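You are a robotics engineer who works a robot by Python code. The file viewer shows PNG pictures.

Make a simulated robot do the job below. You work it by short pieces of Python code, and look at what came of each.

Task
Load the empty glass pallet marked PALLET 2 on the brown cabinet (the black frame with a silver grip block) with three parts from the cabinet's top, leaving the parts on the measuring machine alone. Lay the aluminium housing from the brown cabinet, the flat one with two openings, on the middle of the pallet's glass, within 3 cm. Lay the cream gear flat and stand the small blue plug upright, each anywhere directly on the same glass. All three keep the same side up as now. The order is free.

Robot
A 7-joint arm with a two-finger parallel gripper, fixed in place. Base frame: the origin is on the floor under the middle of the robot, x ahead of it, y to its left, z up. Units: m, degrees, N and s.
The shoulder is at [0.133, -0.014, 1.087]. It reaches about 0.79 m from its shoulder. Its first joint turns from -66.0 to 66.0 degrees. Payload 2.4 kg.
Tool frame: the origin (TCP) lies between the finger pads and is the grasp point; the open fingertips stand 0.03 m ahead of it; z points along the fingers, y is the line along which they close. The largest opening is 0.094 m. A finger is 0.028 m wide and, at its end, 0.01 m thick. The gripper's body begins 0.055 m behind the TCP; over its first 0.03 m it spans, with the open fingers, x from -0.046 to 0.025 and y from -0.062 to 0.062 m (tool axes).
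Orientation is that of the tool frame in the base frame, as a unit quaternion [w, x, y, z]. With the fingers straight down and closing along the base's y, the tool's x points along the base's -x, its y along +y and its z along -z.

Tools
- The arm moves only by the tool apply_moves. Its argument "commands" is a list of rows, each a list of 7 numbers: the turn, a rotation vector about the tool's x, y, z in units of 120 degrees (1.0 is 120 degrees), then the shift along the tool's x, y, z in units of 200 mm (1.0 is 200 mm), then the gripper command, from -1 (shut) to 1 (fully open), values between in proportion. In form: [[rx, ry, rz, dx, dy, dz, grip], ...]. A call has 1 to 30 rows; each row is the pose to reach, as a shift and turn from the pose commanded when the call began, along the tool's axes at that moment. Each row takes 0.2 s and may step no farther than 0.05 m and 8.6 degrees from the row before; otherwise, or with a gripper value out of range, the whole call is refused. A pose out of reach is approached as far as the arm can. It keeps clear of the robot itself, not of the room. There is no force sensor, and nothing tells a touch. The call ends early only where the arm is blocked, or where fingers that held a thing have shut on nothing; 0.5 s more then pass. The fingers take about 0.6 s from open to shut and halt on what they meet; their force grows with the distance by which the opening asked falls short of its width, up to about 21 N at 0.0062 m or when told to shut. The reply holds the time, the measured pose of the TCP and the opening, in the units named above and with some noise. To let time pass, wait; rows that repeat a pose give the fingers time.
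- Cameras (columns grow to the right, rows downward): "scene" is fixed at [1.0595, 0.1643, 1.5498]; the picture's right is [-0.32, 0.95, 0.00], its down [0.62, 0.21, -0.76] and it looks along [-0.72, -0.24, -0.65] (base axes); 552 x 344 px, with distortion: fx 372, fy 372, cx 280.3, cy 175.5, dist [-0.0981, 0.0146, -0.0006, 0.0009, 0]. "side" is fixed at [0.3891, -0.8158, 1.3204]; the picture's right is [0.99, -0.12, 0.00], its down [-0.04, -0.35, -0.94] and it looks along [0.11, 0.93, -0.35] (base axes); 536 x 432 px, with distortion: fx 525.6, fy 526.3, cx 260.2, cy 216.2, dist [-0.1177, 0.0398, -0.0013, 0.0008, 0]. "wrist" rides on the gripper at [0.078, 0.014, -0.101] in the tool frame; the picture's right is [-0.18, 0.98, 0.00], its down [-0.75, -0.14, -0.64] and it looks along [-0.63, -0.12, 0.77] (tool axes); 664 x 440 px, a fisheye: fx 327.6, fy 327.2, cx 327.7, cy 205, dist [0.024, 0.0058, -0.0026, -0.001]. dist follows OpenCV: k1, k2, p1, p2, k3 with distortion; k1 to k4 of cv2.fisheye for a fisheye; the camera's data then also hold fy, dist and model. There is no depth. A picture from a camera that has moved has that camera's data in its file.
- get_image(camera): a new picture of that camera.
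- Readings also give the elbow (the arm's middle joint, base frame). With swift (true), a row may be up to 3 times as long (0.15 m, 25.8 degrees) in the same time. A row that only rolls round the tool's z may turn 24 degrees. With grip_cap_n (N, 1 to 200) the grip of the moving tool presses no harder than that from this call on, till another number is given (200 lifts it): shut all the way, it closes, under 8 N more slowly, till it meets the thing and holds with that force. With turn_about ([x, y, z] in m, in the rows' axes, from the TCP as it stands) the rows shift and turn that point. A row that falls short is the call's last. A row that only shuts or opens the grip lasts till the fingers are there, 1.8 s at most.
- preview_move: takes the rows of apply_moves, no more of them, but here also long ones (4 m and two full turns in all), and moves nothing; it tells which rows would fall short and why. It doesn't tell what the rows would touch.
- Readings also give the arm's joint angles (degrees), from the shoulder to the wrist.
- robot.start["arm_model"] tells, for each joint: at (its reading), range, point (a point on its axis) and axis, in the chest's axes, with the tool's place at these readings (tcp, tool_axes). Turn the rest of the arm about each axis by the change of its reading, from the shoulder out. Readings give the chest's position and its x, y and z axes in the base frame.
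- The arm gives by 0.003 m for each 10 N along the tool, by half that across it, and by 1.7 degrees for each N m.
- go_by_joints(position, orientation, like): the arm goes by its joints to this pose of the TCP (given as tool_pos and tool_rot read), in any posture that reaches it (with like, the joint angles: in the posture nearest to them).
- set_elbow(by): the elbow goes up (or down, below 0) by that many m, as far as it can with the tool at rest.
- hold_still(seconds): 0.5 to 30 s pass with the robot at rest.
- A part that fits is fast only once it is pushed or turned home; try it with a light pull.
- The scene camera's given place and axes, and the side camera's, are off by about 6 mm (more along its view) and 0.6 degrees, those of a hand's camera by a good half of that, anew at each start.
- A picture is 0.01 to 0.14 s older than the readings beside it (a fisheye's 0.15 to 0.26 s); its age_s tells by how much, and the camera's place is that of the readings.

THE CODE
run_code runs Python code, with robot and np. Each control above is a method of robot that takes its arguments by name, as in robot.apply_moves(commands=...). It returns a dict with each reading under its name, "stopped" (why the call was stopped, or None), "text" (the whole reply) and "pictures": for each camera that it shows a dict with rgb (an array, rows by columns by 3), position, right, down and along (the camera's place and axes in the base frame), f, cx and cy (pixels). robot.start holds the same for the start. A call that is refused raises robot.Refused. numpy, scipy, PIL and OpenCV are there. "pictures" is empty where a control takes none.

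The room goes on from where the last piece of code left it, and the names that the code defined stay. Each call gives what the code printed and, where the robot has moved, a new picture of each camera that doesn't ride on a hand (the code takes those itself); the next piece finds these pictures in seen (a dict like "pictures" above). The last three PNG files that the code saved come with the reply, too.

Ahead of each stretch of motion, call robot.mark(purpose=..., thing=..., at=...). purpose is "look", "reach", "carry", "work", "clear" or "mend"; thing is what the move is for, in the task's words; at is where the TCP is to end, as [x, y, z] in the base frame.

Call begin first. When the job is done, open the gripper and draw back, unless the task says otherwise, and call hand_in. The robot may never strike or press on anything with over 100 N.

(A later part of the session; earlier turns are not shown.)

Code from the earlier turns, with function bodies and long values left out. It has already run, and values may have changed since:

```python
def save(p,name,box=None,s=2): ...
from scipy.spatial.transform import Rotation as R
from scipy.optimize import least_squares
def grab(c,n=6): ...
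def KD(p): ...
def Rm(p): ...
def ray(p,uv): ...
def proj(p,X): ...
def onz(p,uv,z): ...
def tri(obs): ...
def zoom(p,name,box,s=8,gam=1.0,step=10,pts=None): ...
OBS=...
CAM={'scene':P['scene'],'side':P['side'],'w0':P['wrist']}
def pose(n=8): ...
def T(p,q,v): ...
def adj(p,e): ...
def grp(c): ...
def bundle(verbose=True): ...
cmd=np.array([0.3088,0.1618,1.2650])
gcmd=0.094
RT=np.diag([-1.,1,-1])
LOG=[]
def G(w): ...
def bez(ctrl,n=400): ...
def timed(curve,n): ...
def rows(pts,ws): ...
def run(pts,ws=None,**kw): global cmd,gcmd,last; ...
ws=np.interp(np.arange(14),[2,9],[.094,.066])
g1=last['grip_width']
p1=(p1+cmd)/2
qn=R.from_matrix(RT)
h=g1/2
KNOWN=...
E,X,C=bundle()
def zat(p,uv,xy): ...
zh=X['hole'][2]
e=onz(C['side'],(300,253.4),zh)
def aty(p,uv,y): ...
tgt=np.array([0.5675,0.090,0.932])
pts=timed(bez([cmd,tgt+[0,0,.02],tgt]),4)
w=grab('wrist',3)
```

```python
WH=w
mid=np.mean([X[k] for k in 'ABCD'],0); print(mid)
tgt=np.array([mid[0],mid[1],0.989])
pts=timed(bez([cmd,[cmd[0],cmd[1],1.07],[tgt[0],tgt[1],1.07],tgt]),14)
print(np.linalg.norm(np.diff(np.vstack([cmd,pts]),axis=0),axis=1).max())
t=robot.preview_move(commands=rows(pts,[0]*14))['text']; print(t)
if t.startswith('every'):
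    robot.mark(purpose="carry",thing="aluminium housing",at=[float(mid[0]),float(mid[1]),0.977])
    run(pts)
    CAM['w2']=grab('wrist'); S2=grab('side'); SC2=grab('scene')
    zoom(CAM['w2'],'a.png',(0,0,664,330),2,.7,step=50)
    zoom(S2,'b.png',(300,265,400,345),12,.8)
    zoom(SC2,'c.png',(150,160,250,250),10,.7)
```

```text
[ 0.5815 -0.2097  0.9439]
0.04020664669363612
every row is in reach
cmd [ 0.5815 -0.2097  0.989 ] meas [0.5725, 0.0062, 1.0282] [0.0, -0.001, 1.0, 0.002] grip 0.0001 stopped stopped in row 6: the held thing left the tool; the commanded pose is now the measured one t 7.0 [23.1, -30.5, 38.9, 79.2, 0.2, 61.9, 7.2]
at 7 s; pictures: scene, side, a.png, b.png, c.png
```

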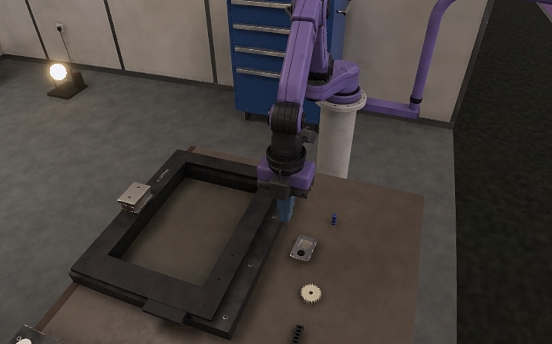

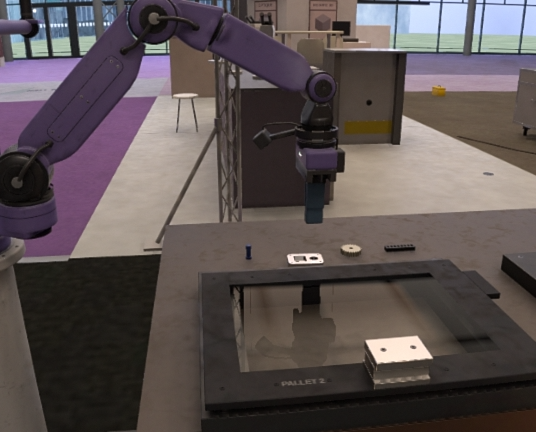

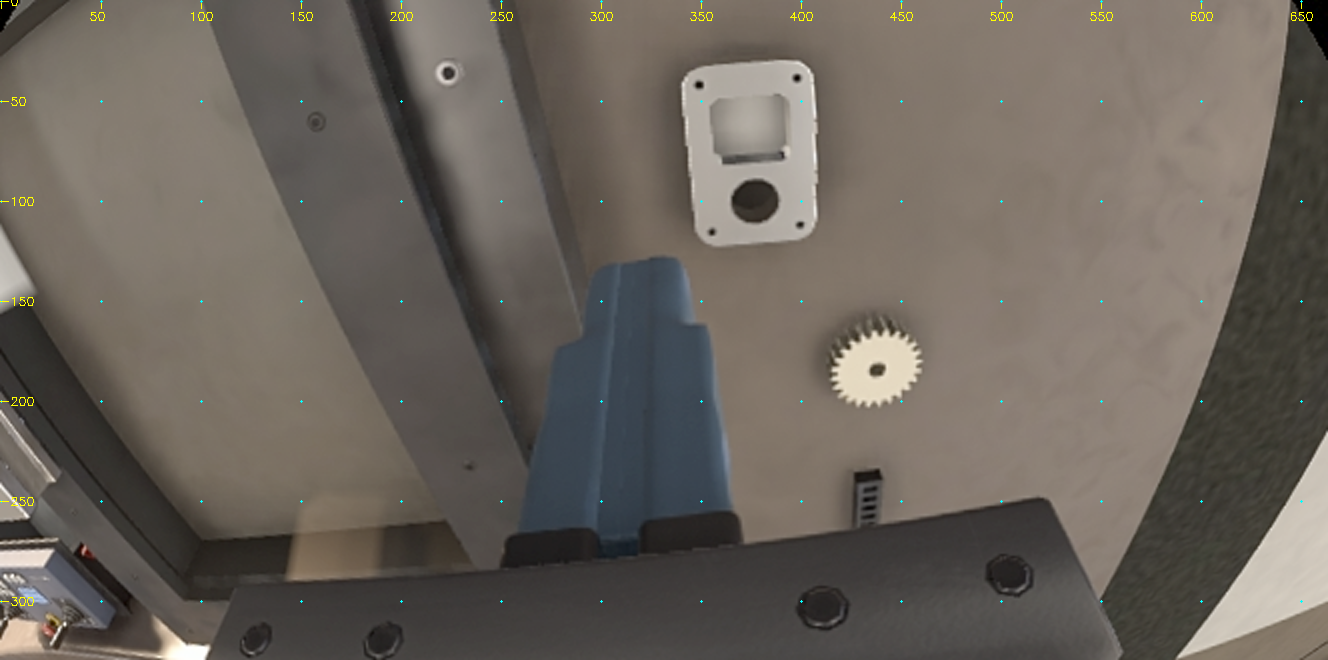

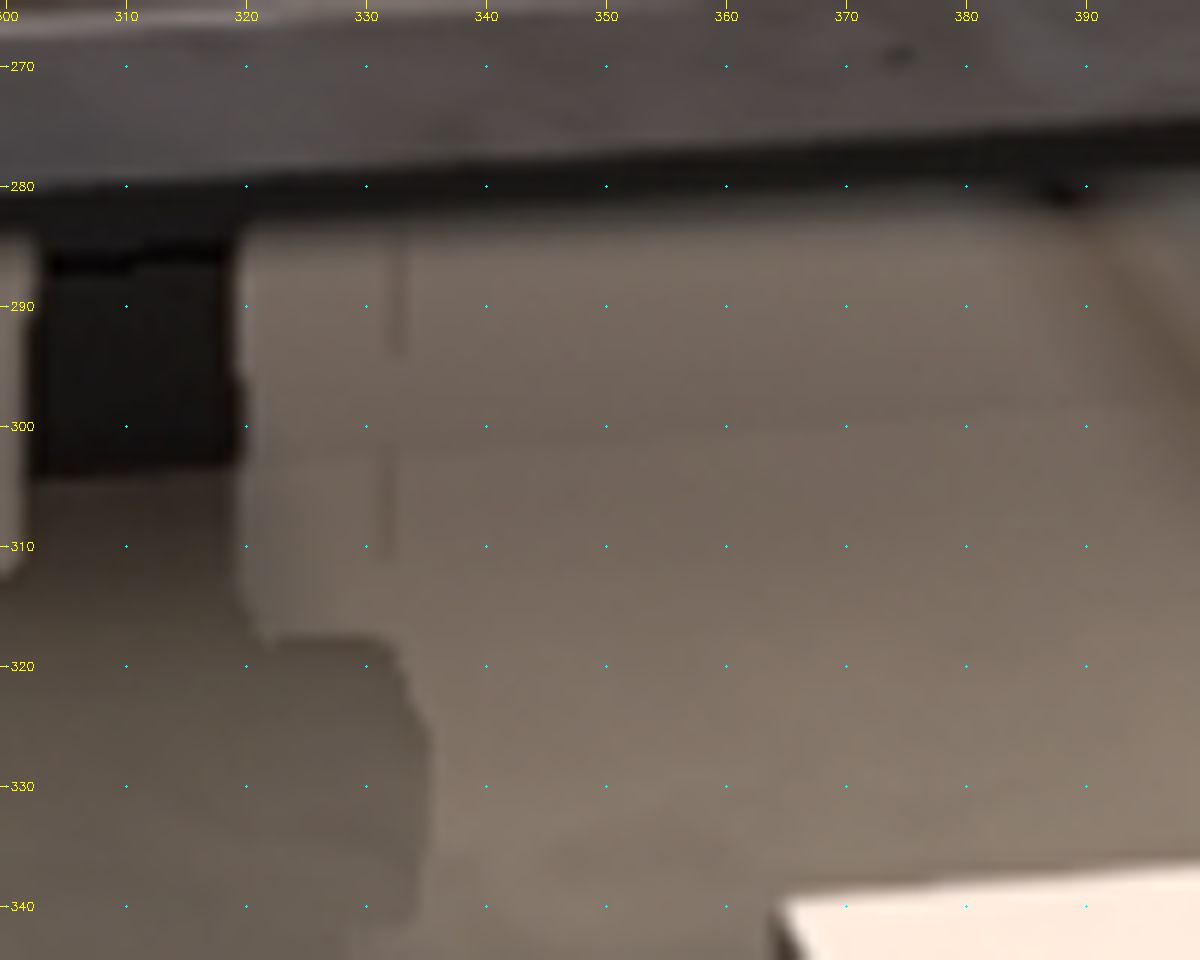

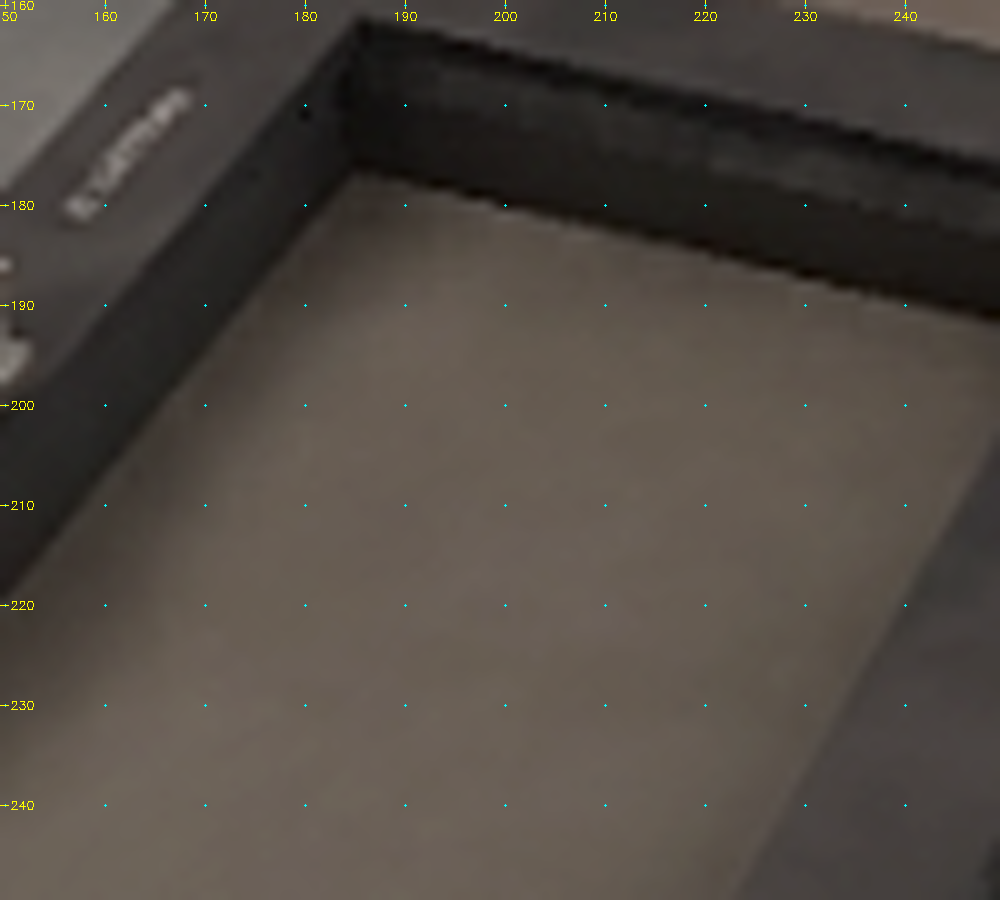

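```python
print(last['text'])
cmd=np.array(last['tool_pos']); qc=R.from_quat(np.roll(last['tool_rot'],-1)); LOG.pop()
w=adj(CAM['w2'],E[2])
def blob(p,uv,r=4):
    g=p['rgb'].astype(float).mean(2); u,v=int(round(uv[0])),int(round(uv[1]))
    a=g[v-r:v+r+1,u-r:u+r+1]; bg=np.median(np.r_[a[0],a[-1],a[:,0],a[:,-1]]); W=np.clip(bg-a-0.25*(bg-a.min()),0,None)
    yy,xx=np.mgrid[-r:r+1,-r:r+1]; return (u+(W*xx).sum()/W.sum(),v+(W*yy).sum()/W.sum())
hs=[blob(w,uv) for uv in [(349,41.7),(397.8,38.3),(399.5,111.7),(355.2,115.4)]]
H=np.array([onz(w,uv,0.913) for uv in hs]); print(H,H.mean(0))
d=(H[3]+H[2]-H[0]-H[1])/2; print('yaw',np.degrees(np.arctan2(d[1],d[0])),np.linalg.norm(d),np.linalg.norm(H[1]-H[0]),np.linalg.norm(H[2]-H[3]))
print('gear',onz(w,blob(w,(438,184.3),6),X['gear'][2]),X['gear'],'S2',onz(w,(223.6,35.7),X['S2'][2]),X['S2'],'f4',onz(w,(234,232.2),X['f4'][2]),X['f4'])
print('base edge',onz(w,(262,75),.929),onz(w,(277,75),.899))
zoom(w,'a.png',(280,15,440,185),6,.8)
zoom(CAM['w1'],'b.png',(170,105,500,290),4,.6,step=20)
zoom(S2,'c.png',(270,165,370,275),8,.7)
```

```text
time: 7.0
tool_pos: [0.5725, 0.0062, 1.0282]
tool_rot: [0.0, -0.001, 1.0, 0.002]
grip_width: 0.0001
joint angles: [23.1, -30.5, 38.9, 79.2, 0.2, 61.9, 7.2]
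elbow: [0.3261, -0.026, 1.3285]
joints allow a turn about the tool's z of: [170.0, -180.0]
chest position: [-0.0007, -0.0001, 1.1195]
chest axes: [[1.0, 0.0, 0.0], [0.0, 1.0, 0.0], [0.0, 0.0, 1.0]]
stopped in row 6: the held thing left the tool; the commanded pose is now the measured one
[[0.5429 0.0273 0.913 ]
 [0.545  0.0587 0.913 ]
 [0.5977 0.0551 0.913 ]
 [0.5957 0.0237 0.913 ]] [0.5703 0.0412 0.913 ]
yaw -3.8478609258508687 0.05291405340616995 0.03140983713503812 0.03148000000397414
gear [0.6709 0.0854 0.9093] [0.6679 0.0899 0.9093] S2 [ 0.5192 -0.0449  0.9293] [ 0.5178 -0.0389  0.9293] f4 [ 0.6616 -0.0847  0.9445] [ 0.6582 -0.0781  0.9445]
base edge [ 0.5495 -0.0289  0.929 ] [ 0.5599 -0.0261  0.899 ]
at 7 s; pictures: a.png, b.png, c.png
```

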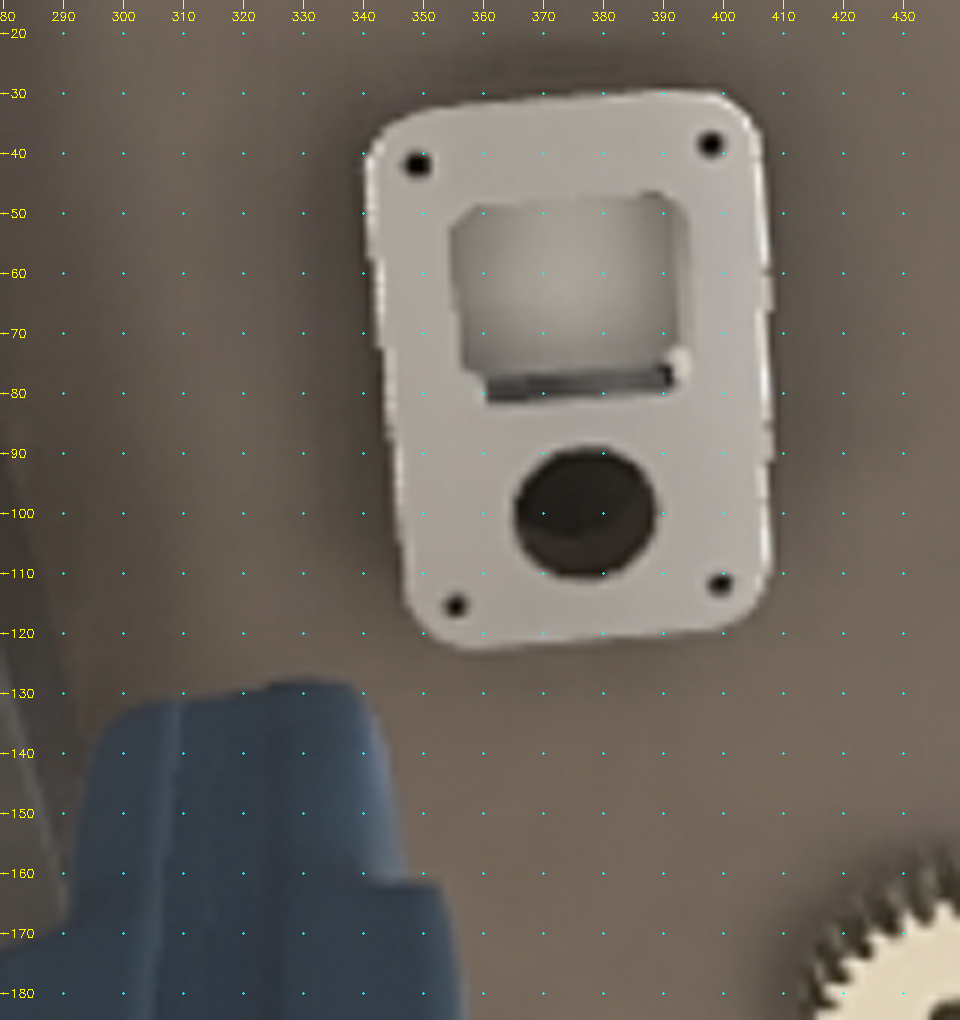

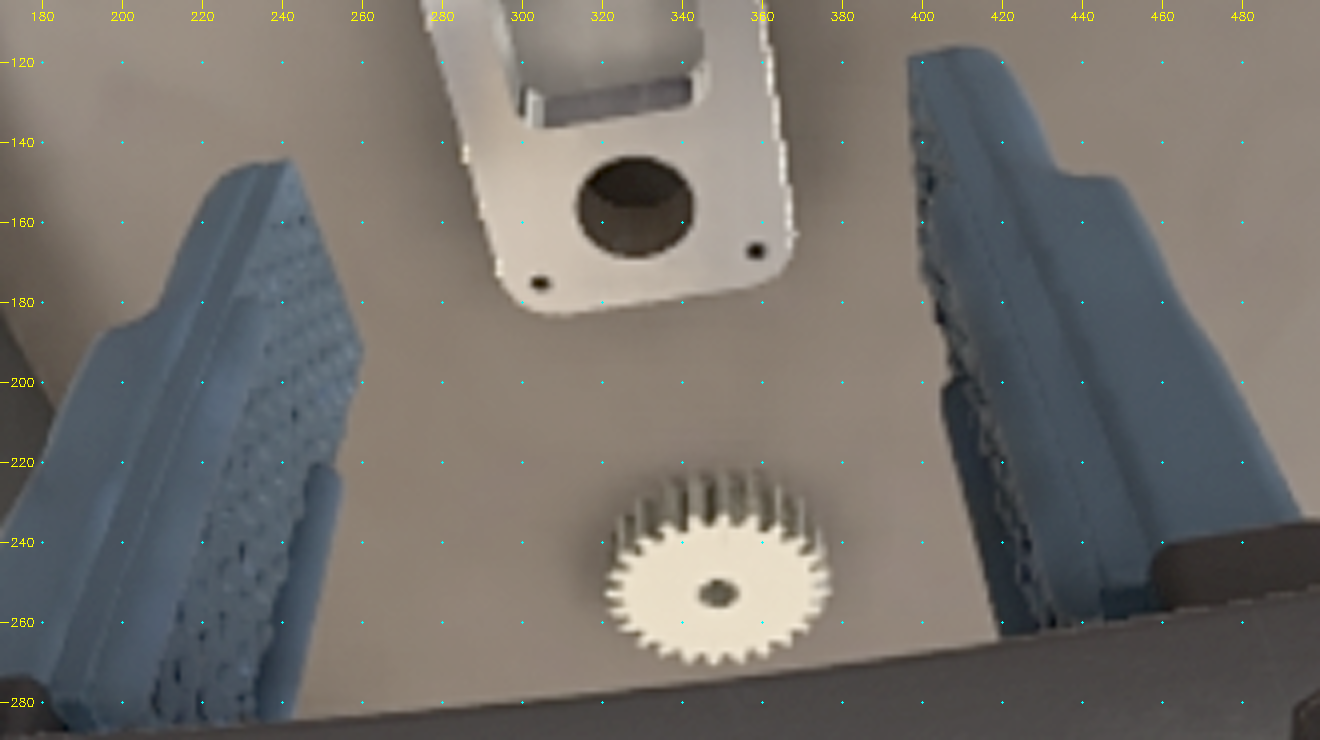

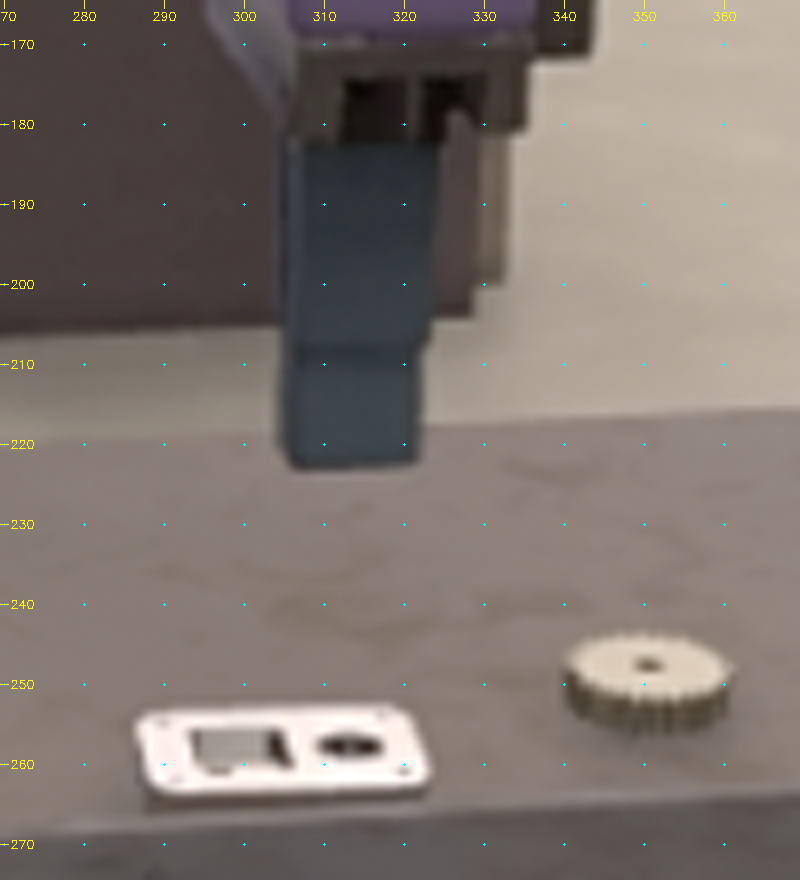

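```python
w2=grab('wrist'); print(w2['position'],CAM['w2']['position'],w2['age_s'],np.abs(w2['rgb'].astype(float)-CAM['w2']['rgb']).mean())
CAM['w2']=w2; w=adj(w2,E[2])
print('tcp from cam',w2['position']-qc.apply([.078,.014,-.101]), 'at w1',CAM['w1']['position']-qn.apply([.078,.014,-.101]),'at w0',CAM['w0']['position']-qn.apply([.078,.014,-.101]))
S2=grab('side');SC2=grab('scene')
zoom(w,'a.png',(140,0,480,260),4,.8,step=20,pts=proj(w,[X[k] for k in ['gear','S2','f4']]))
zoom(SC2,'b.png',(265,190,345,275),10,.7)
print('side hole',onz(C['side'],blob(S2,(313.3,257.7),4),.913))
print('side fingertips',proj(C['side'],[T(cmd,qn,[.014,-.01,.03]),T(cmd,qn,[-.014,-.01,.03])]))
zoom(S2,'c.png',(270,165,370,275),8,.7)
```

```text
[0.4957 0.0208 1.131 ] [0.4957 0.0208 1.131 ] 0.196 0.5714859437751004
tcp from cam [0.5737 0.0074 1.0299] at w1 [0.5676 0.0919 0.9718] at w0 [0.31   0.1631 1.2643]
side hole [0.5841 0.0447 0.913 ]
side fingertips [[306.1136 224.7475]
 [322.2903 223.9763]]
at 7 s; pictures: a.png, b.png, c.png
```

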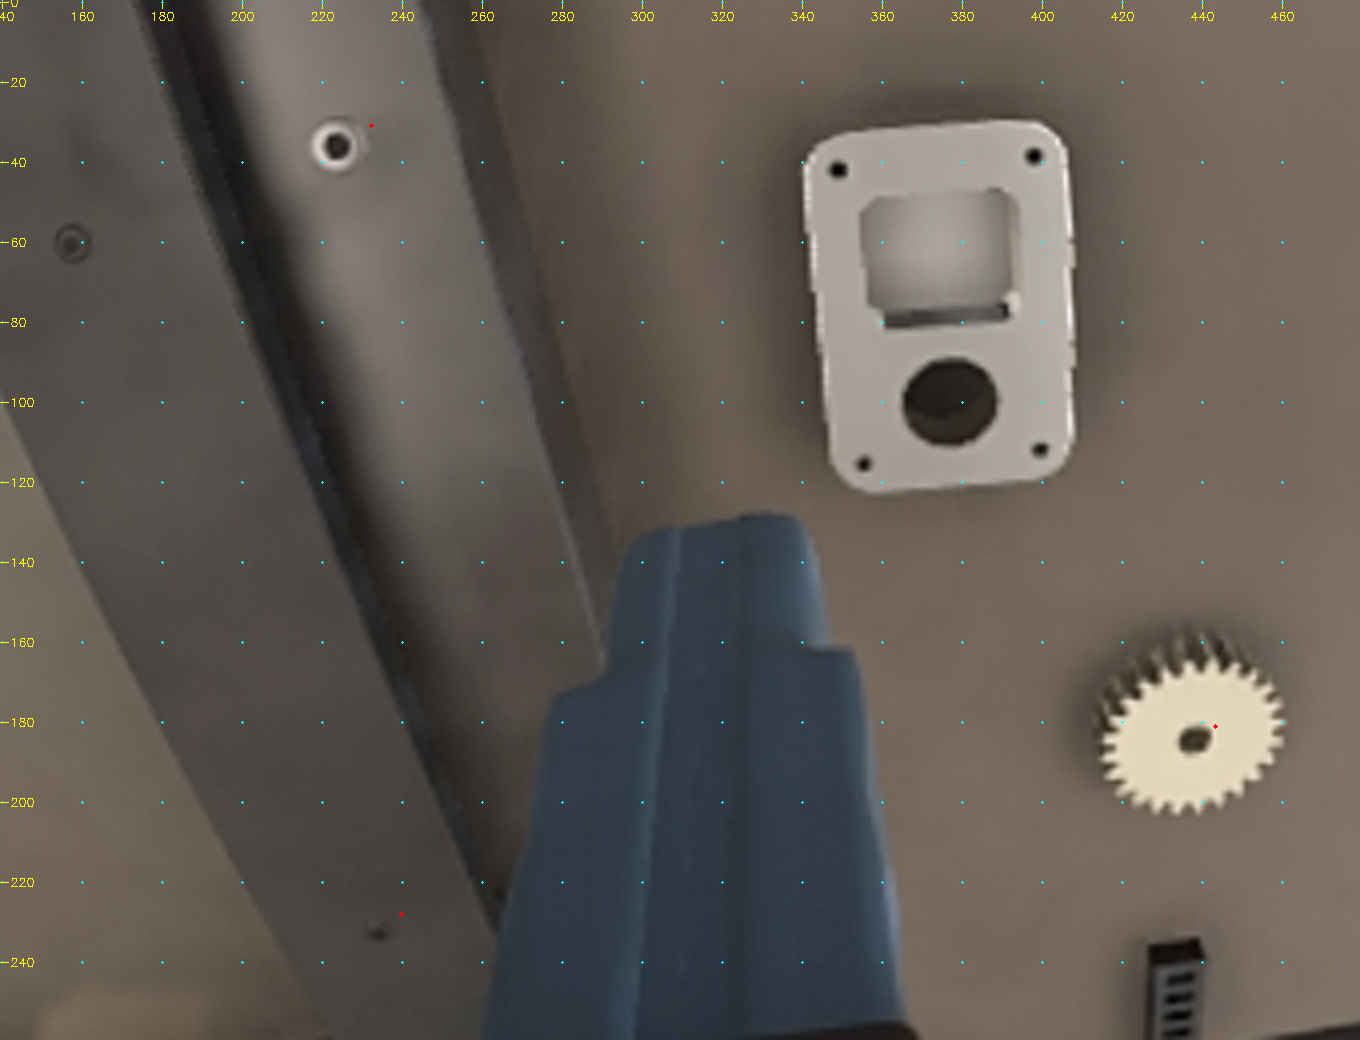

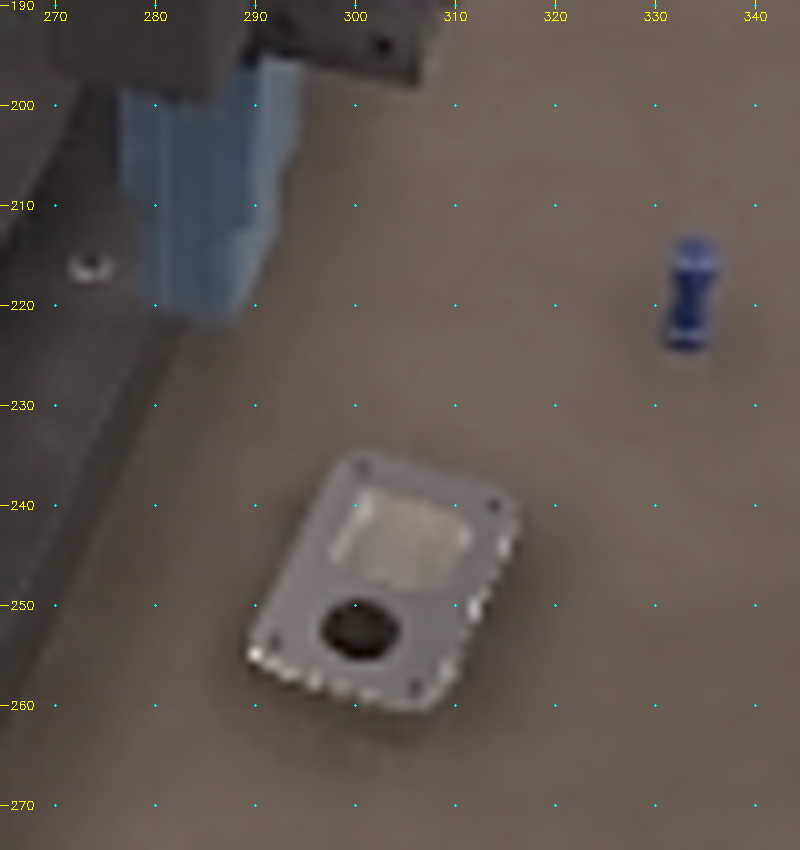

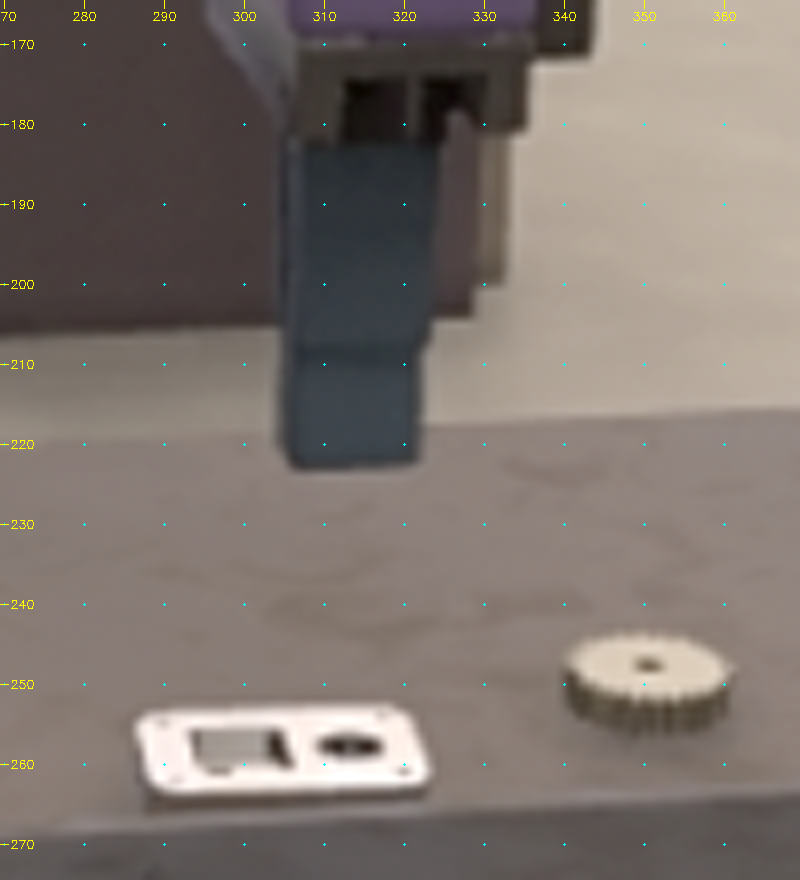

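```python
Hs=np.array([onz(C['scene'],uv,.913) for uv in [(300.7,236.2),(313.9,240),(306,258.2),(292.1,253.6)]]); print(Hs.mean(0))
HM=np.array([[-.026,-.0155,0],[-.026,.0155,0],[.026,.0155,0],[.026,-.0155,0]])
def fit_h(w,uvs,x0):
    uvs=np.array([blob(w,uv,6) for uv in uvs])
    f=lambda x:(proj(w,x[:3]+R.from_euler('z',x[3],degrees=True).apply(HM))-uvs).ravel()
    s=least_squares(f,x0); return s.x,np.abs(s.fun).max()
print('first grasp',fit_h(adj(WH,E[2]),[(270.5,123.7),(350.4,109.4),(366.3,213.1),(301.1,222)],[.567,.09,.913,0]))
from scipy.spatial.transform import Slerp
Rc=qc
def Y(a): return R.from_euler('z',a,degrees=True)*qn
def rows(pts,ws,Rs=None):
    if Rs is None: Rs=[Rc]*len(pts)
    return [[*map(float,np.degrees((Rc.inv()*r).as_rotvec())/120),*map(float,Rc.inv().apply(np.array(p)-cmd)/0.2),G(w)] for p,w,r in zip(pts,ws,Rs)]
def turn(Rt,n,a=0,b=None):
    s=Slerp([0,1],R.concatenate([Rc,Rt])); t=np.interp(np.arange(1,n+1),[a,b or n],[0,1]); return [s(3*u*u-2*u**3) for u in t]
def run(pts,ws=None,Rs=None,**kw):
    global cmd,gcmd,last,Rc
    pts=np.array(pts,float)
    if ws is None: ws=[gcmd]*len(pts)
    rr=rows(pts,ws,Rs); t=robot.preview_move(commands=rr)['text']
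    assert t.startswith('every'),t
    last=robot.apply_moves(commands=rr,**kw)
    cmd=pts[-1].copy(); gcmd=ws[-1]
    if Rs is not None: Rc=Rs[-1]
    print('cmd',cmd,'meas',last['tool_pos'],last['tool_rot'],'grip',last['grip_width'],'stopped',last['stopped'],'t',last['time'],last['joint angles'])
    if last['stopped']:
        cmd=np.array(last['tool_pos']); Rc=R.from_quat(np.roll(last['tool_rot'],-1))
    return last
hc=np.array([0.568,0.046])
tgt=np.array([*hc,0.962])
robot.mark(purpose="mend",thing="aluminium housing",at=[0.568,0.046,0.931])
n=7
run(timed(bez([cmd,[hc[0],hc[1],1.01],tgt]),n),[.064]*n,turn(Y(-3.8),n,0,5))
W3=grab('wrist'); w=adj(W3,E[2])
zoom(w,'a.png',(100,0,500,300),3,.8,step=20,pts=proj(w,[X[k] for k in ['gear','S2','f4']]+list(np.array([*hc,.913])+R.from_euler('z',-3.8,degrees=True).apply(HM))))
```

```text
[0.5681 0.0464 0.913 ]
first grasp (array([ 0.5665,  0.0895,  0.9149, -0.1343]), np.float64(0.3507648588542338))
cmd [0.568 0.046 0.962] meas [0.5682, 0.0454, 0.965] [-0.001, 0.031, 1.0, 0.001] grip 0.064 stopped None t 8.6 [20.3, -31.9, 44.9, 83.4, 0.1, 51.7, 15.2]
at 9 s; pictures: scene, side, a.png
```

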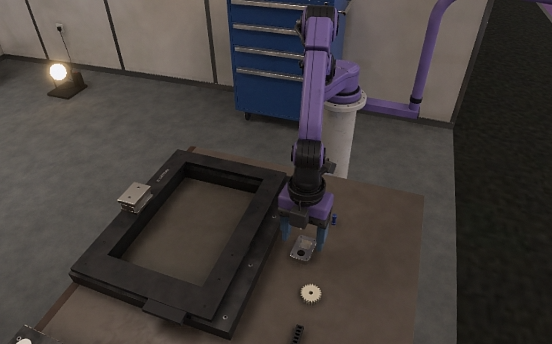

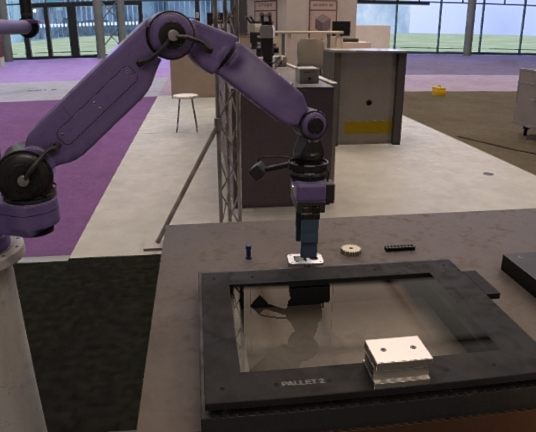

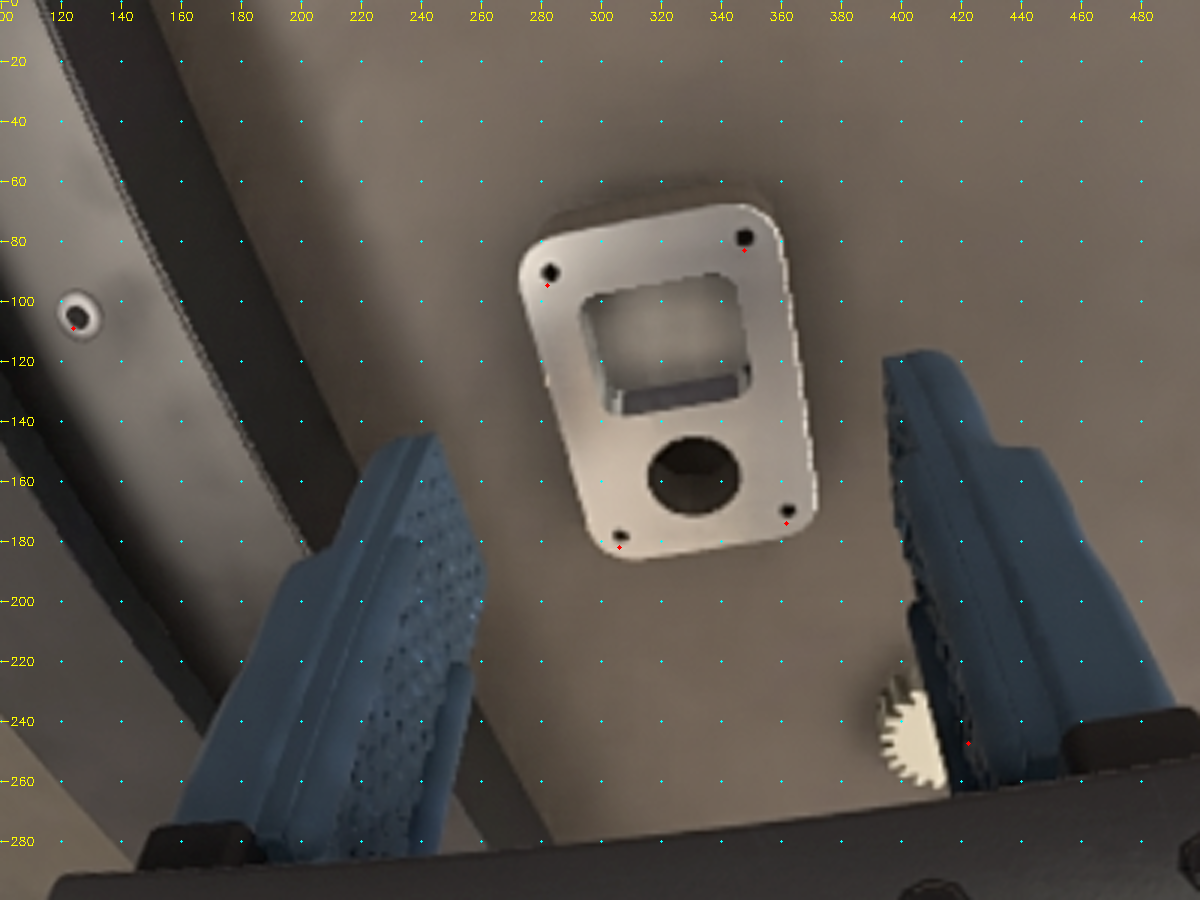

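```python
OFF=np.array([.0014,.001,-.0005])
def tcp_cam(w): return w['position']-Rc.apply([.078,.014,-.101])-OFF
print(tcp_cam(W3))
print(fit_h(w,[(283,90.5),(347.8,78.6),(362.3,169.8),(306.3,178)],[.567,.046,.913,0]))
cmd=cmd+[0,0,.002]
tgt=np.array([0.5678,0.0463,0.9316])
robot.mark(purpose="mend",thing="aluminium housing",at=list(map(float,tgt)))
pts=timed(bez([cmd,tgt+[0,0,.015],tgt]),4)
run(list(pts)+[tgt],[.064]*4+[0])
WH2=grab('wrist',3); print(tcp_cam(WH2)); zoom(WH2,'a.png',(180,60,500,300),4,.8,step=20)
print(fit_h(adj(WH2,E[2]),[(270.5,123.7),(350.4,109.4),(366.3,213.1),(301.1,222)],[.567,.046,.913,0]))
```

```text
[0.5669 0.0454 0.9639]
(array([ 0.5665,  0.0466,  0.9118, -3.8629]), np.float64(0.4845494215662711))
cmd [0.5678 0.0463 0.9316] meas [0.5695, 0.0463, 0.9317] [-0.001, 0.031, 1.0, 0.001] grip 0.0416 stopped None t 11.0 [20.0, -31.7, 48.9, 83.6, 0.1, 47.6, 15.2]
[0.5686 0.046  0.9325]
(array([ 0.5673,  0.0464,  0.9154, -3.8764]), np.float64(0.962841842973063))
at 11 s; pictures: scene, side, a.png
```

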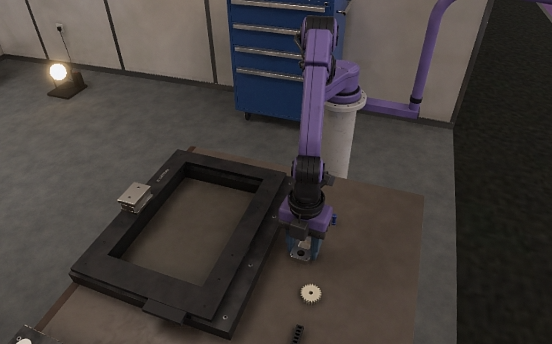

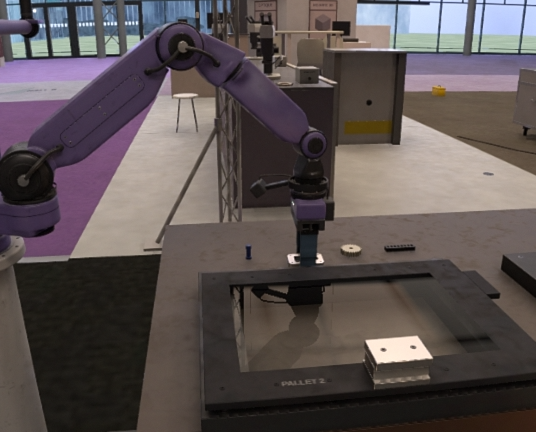

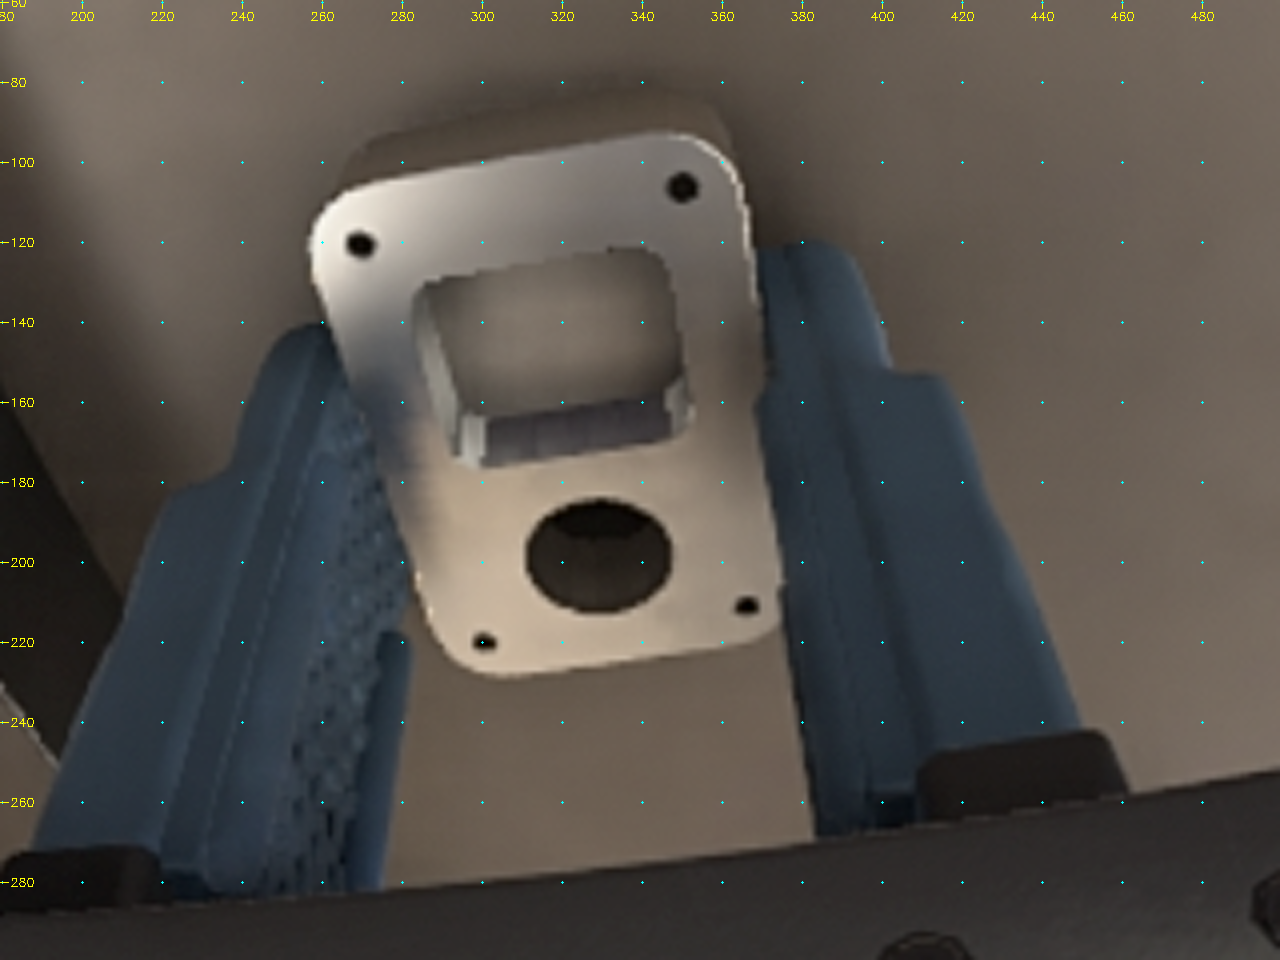

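```python
robot.mark(purpose="carry",thing="aluminium housing",at=[float(mid[0]),float(mid[1]),0.976])
tgt=np.array([0.569,0.028,0.998])
run(timed(bez([cmd,[cmd[0],cmd[1],.98],tgt]),7))
WH3=grab('wrist',3); print(tcp_cam(WH3)); zoom(WH3,'a.png',(180,60,500,300),4,.8,step=20)
U=[(269.5,120.4),(350,106),(366,211),(300.5,220)]
print(np.array([blob(WH2,u,6) for u in U])-np.array([blob(WH3,u,6) for u in U]))
zoom(grab('side',3),'c.png',(270,190,370,275),10,.7)
```

```text
cmd [0.569 0.028 0.998] meas [0.571, 0.0282, 0.9959] [-0.001, 0.031, 1.0, 0.001] grip 0.0416 stopped None t 12.8 [20.4, -30.0, 41.4, 82.3, 0.1, 56.4, 13.1]
[0.5697 0.0278 0.9961]
[[ 0.0094 -0.0059]
 [ 0.0273 -0.0503]
 [-0.0034 -0.0007]
 [ 0.112  -0.1078]]
at 13 s; pictures: scene, side, a.png, c.png
```

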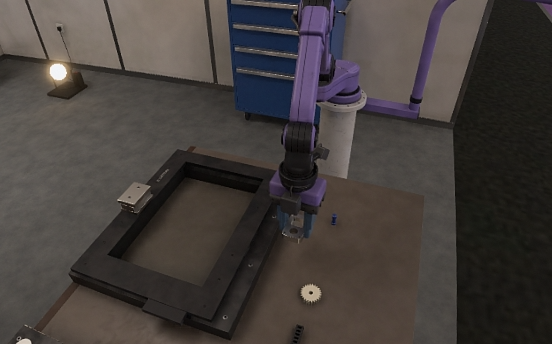

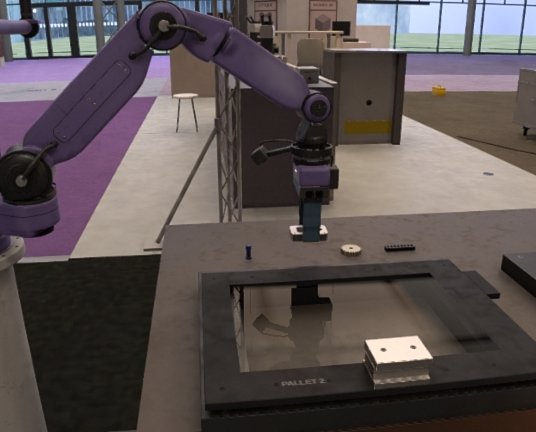

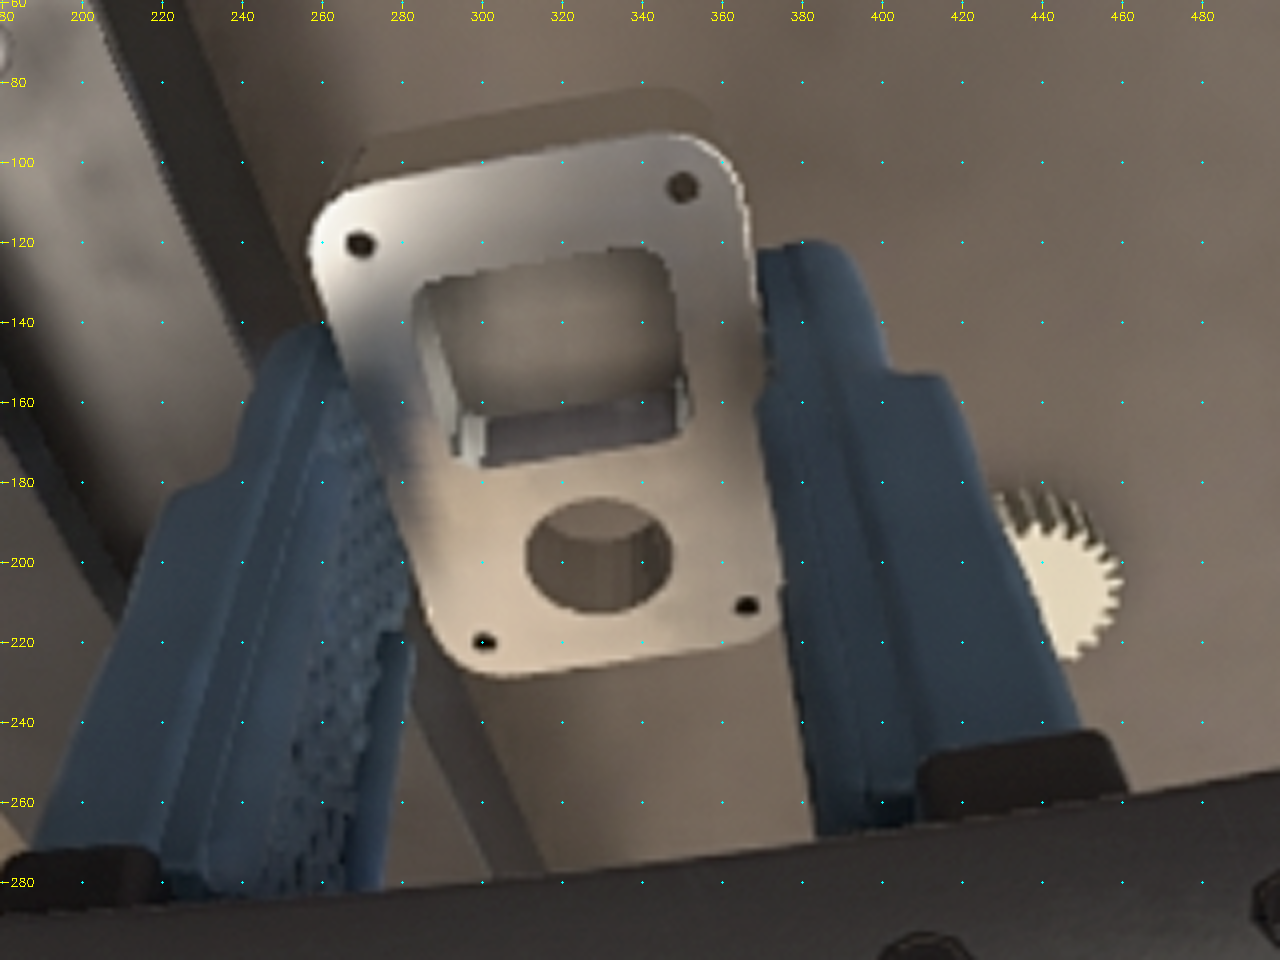

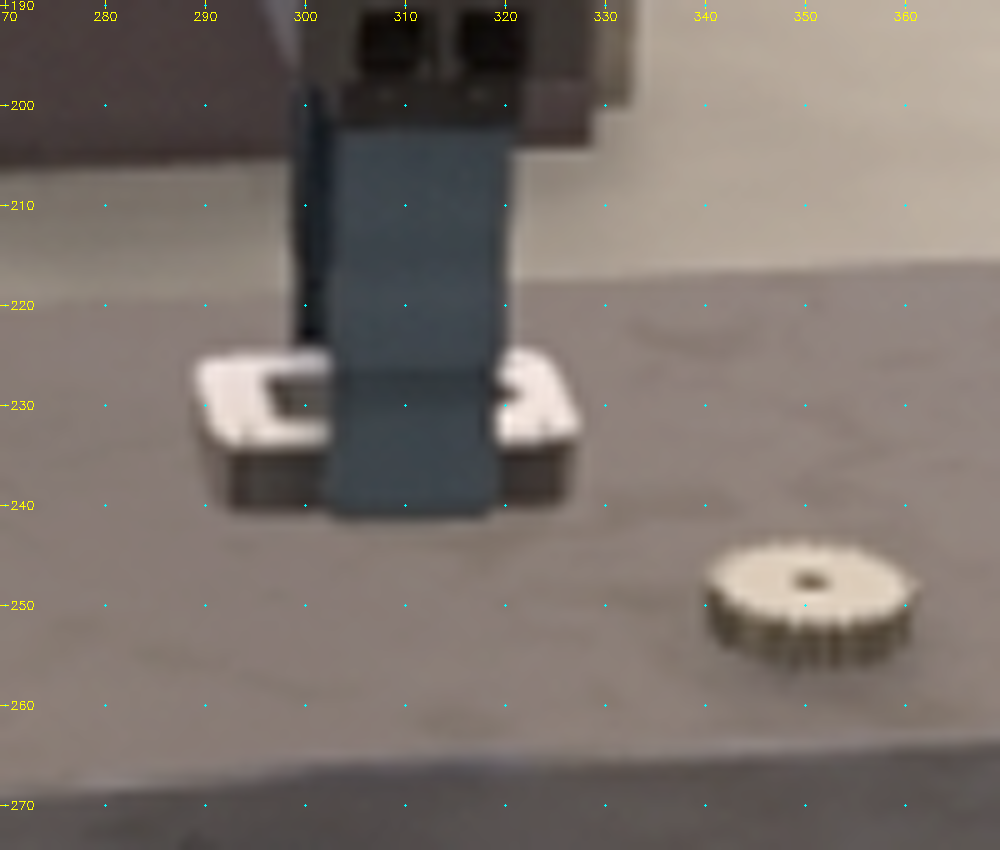

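```python
cmd=cmd+[.001,0,0]
robot.mark(purpose="carry",thing="aluminium housing",at=[0.582,-0.209,0.976])
tgt=np.array([0.582,-0.209,0.985])
n=13
run(timed(bez([cmd,[.572,-.04,1.003],[.582,-.2,1.0],tgt]),n),None,turn(Y(0),n,1,10))
W4=grab('wrist',3); print(tcp_cam(W4)); S4=grab('side'); SC4=grab('scene')
print(np.array([blob(WH2,u,6) for u in U])-np.array([blob(W4,u,6) for u in U]))
zoom(W4,'a.png',(0,0,664,330),2,.7,step=50)
zoom(S4,'b.png',(305,270,395,345),12,.7)
```

```text
cmd [ 0.582 -0.209  0.985] meas [0.5804, -0.209, 0.9854] [0.0, -0.001, 1.0, 0.0] grip 0.0416 stopped None t 15.7 [33.3, -17.1, 49.7, 68.9, 0.0, 61.4, -16.3]
[ 0.5792 -0.209   0.9846]
[[-0.4755 -0.4238]
 [-0.0549 -0.0569]
 [-0.0064 -0.0007]
 [-0.0291  0.0089]]
at 16 s; pictures: scene, side, a.png, b.png
```

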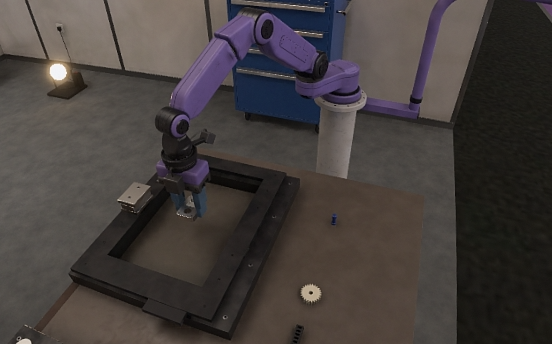

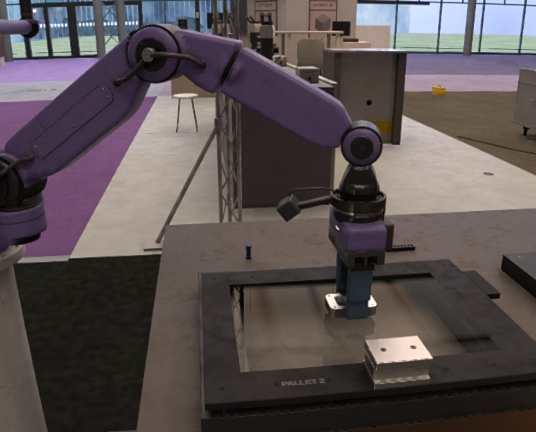

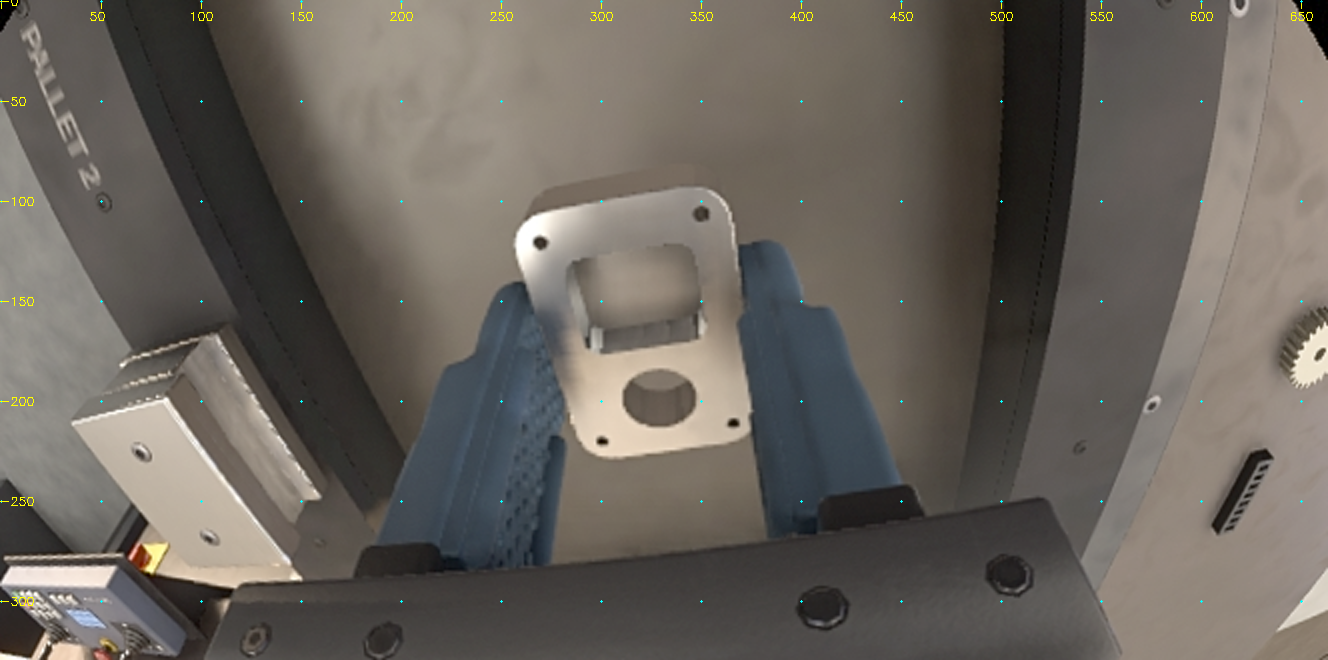

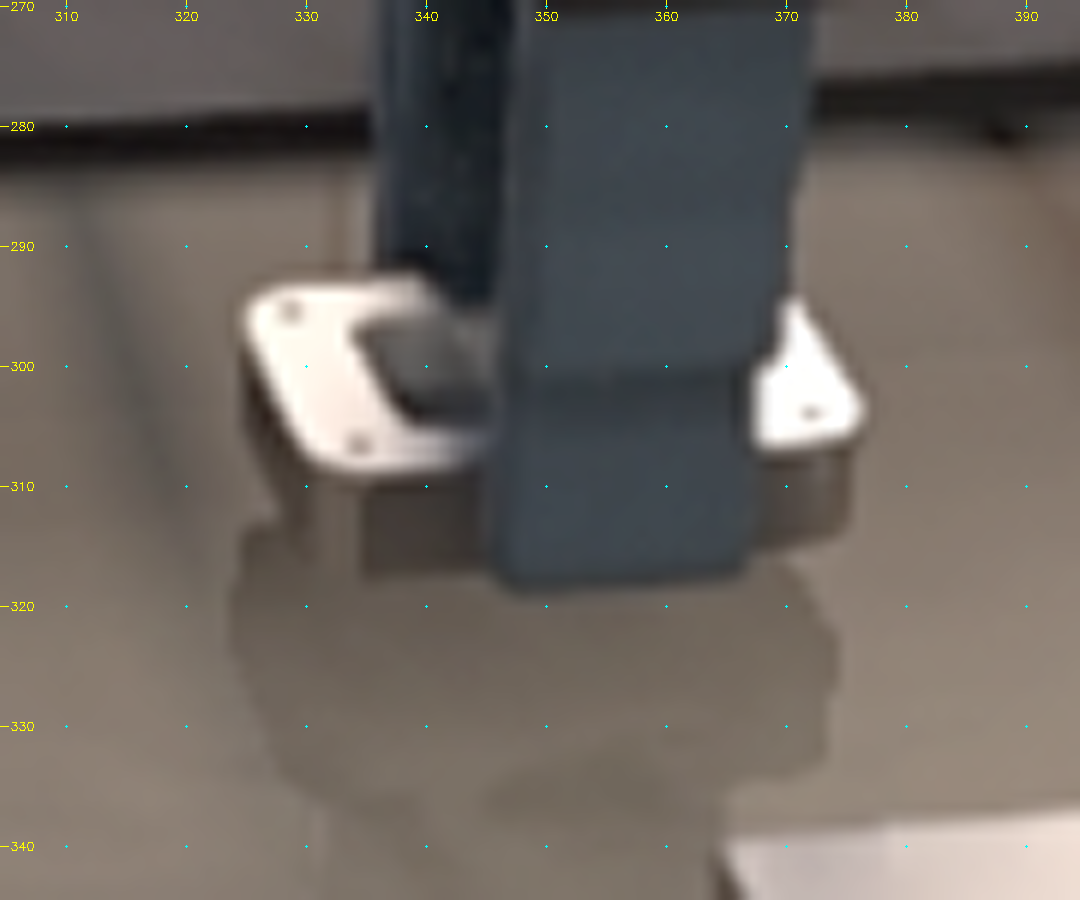

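```python
y=-0.230
for t_,b_,r_ in [((368.5,306.6),(368,315.2),(366.5,334.3)),((336,308.8),(335.7,317.7),(334.5,336.6))]:
    zt,zb,zr=[aty(C['side'],uv,y)[2] for uv in (t_,b_,r_)]; print(zt,zb,zr,'glass',(zt+zr)/2,'gap',zb-(zt+zr)/2,'thick',zt-zb)
for t in [[.668,.09,1.0],[.668,.09,.96],[.65,.05,1.02],[.66,-.15,.985],[.655,-.16,1.0],[.66,-.15,1.02],[.65,-.14,1.02],[.655,-.209,.985]]:
    print(t,robot.preview_move(commands=rows([cmd+[0,0,.03],np.array(t)],[0,0]))['text'])
a=S4['rgb'].astype(float); a=np.clip((a-50)*4,0,255).astype(np.uint8); zoom(a,'b.png',(305,285,395,345),12,1)
```

```text
0.966258975447857 0.9530205004224281 0.9229165183915844 glass 0.9445877469197207 gap 0.008432753502707446 thick 0.013238475025428853
0.9664703052808755 0.9528642155233747 0.923293526925447 glass 0.9448819161031612 gap 0.007982299420213557 thick 0.013606089757500772
[0.668, 0.09, 1.0] every row is in reach
[0.668, 0.09, 0.96] every row is in reach
[0.65, 0.05, 1.02] every row is in reach
[0.66, -0.15, 0.985] every row is in reach
[0.655, -0.16, 1.0] every row is in reach
[0.66, -0.15, 1.02] every row is in reach
[0.65, -0.14, 1.02] every row is in reach
[0.655, -0.209, 0.985] every row is in reach
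at 16 s; pictures: scene, side, b.png
```

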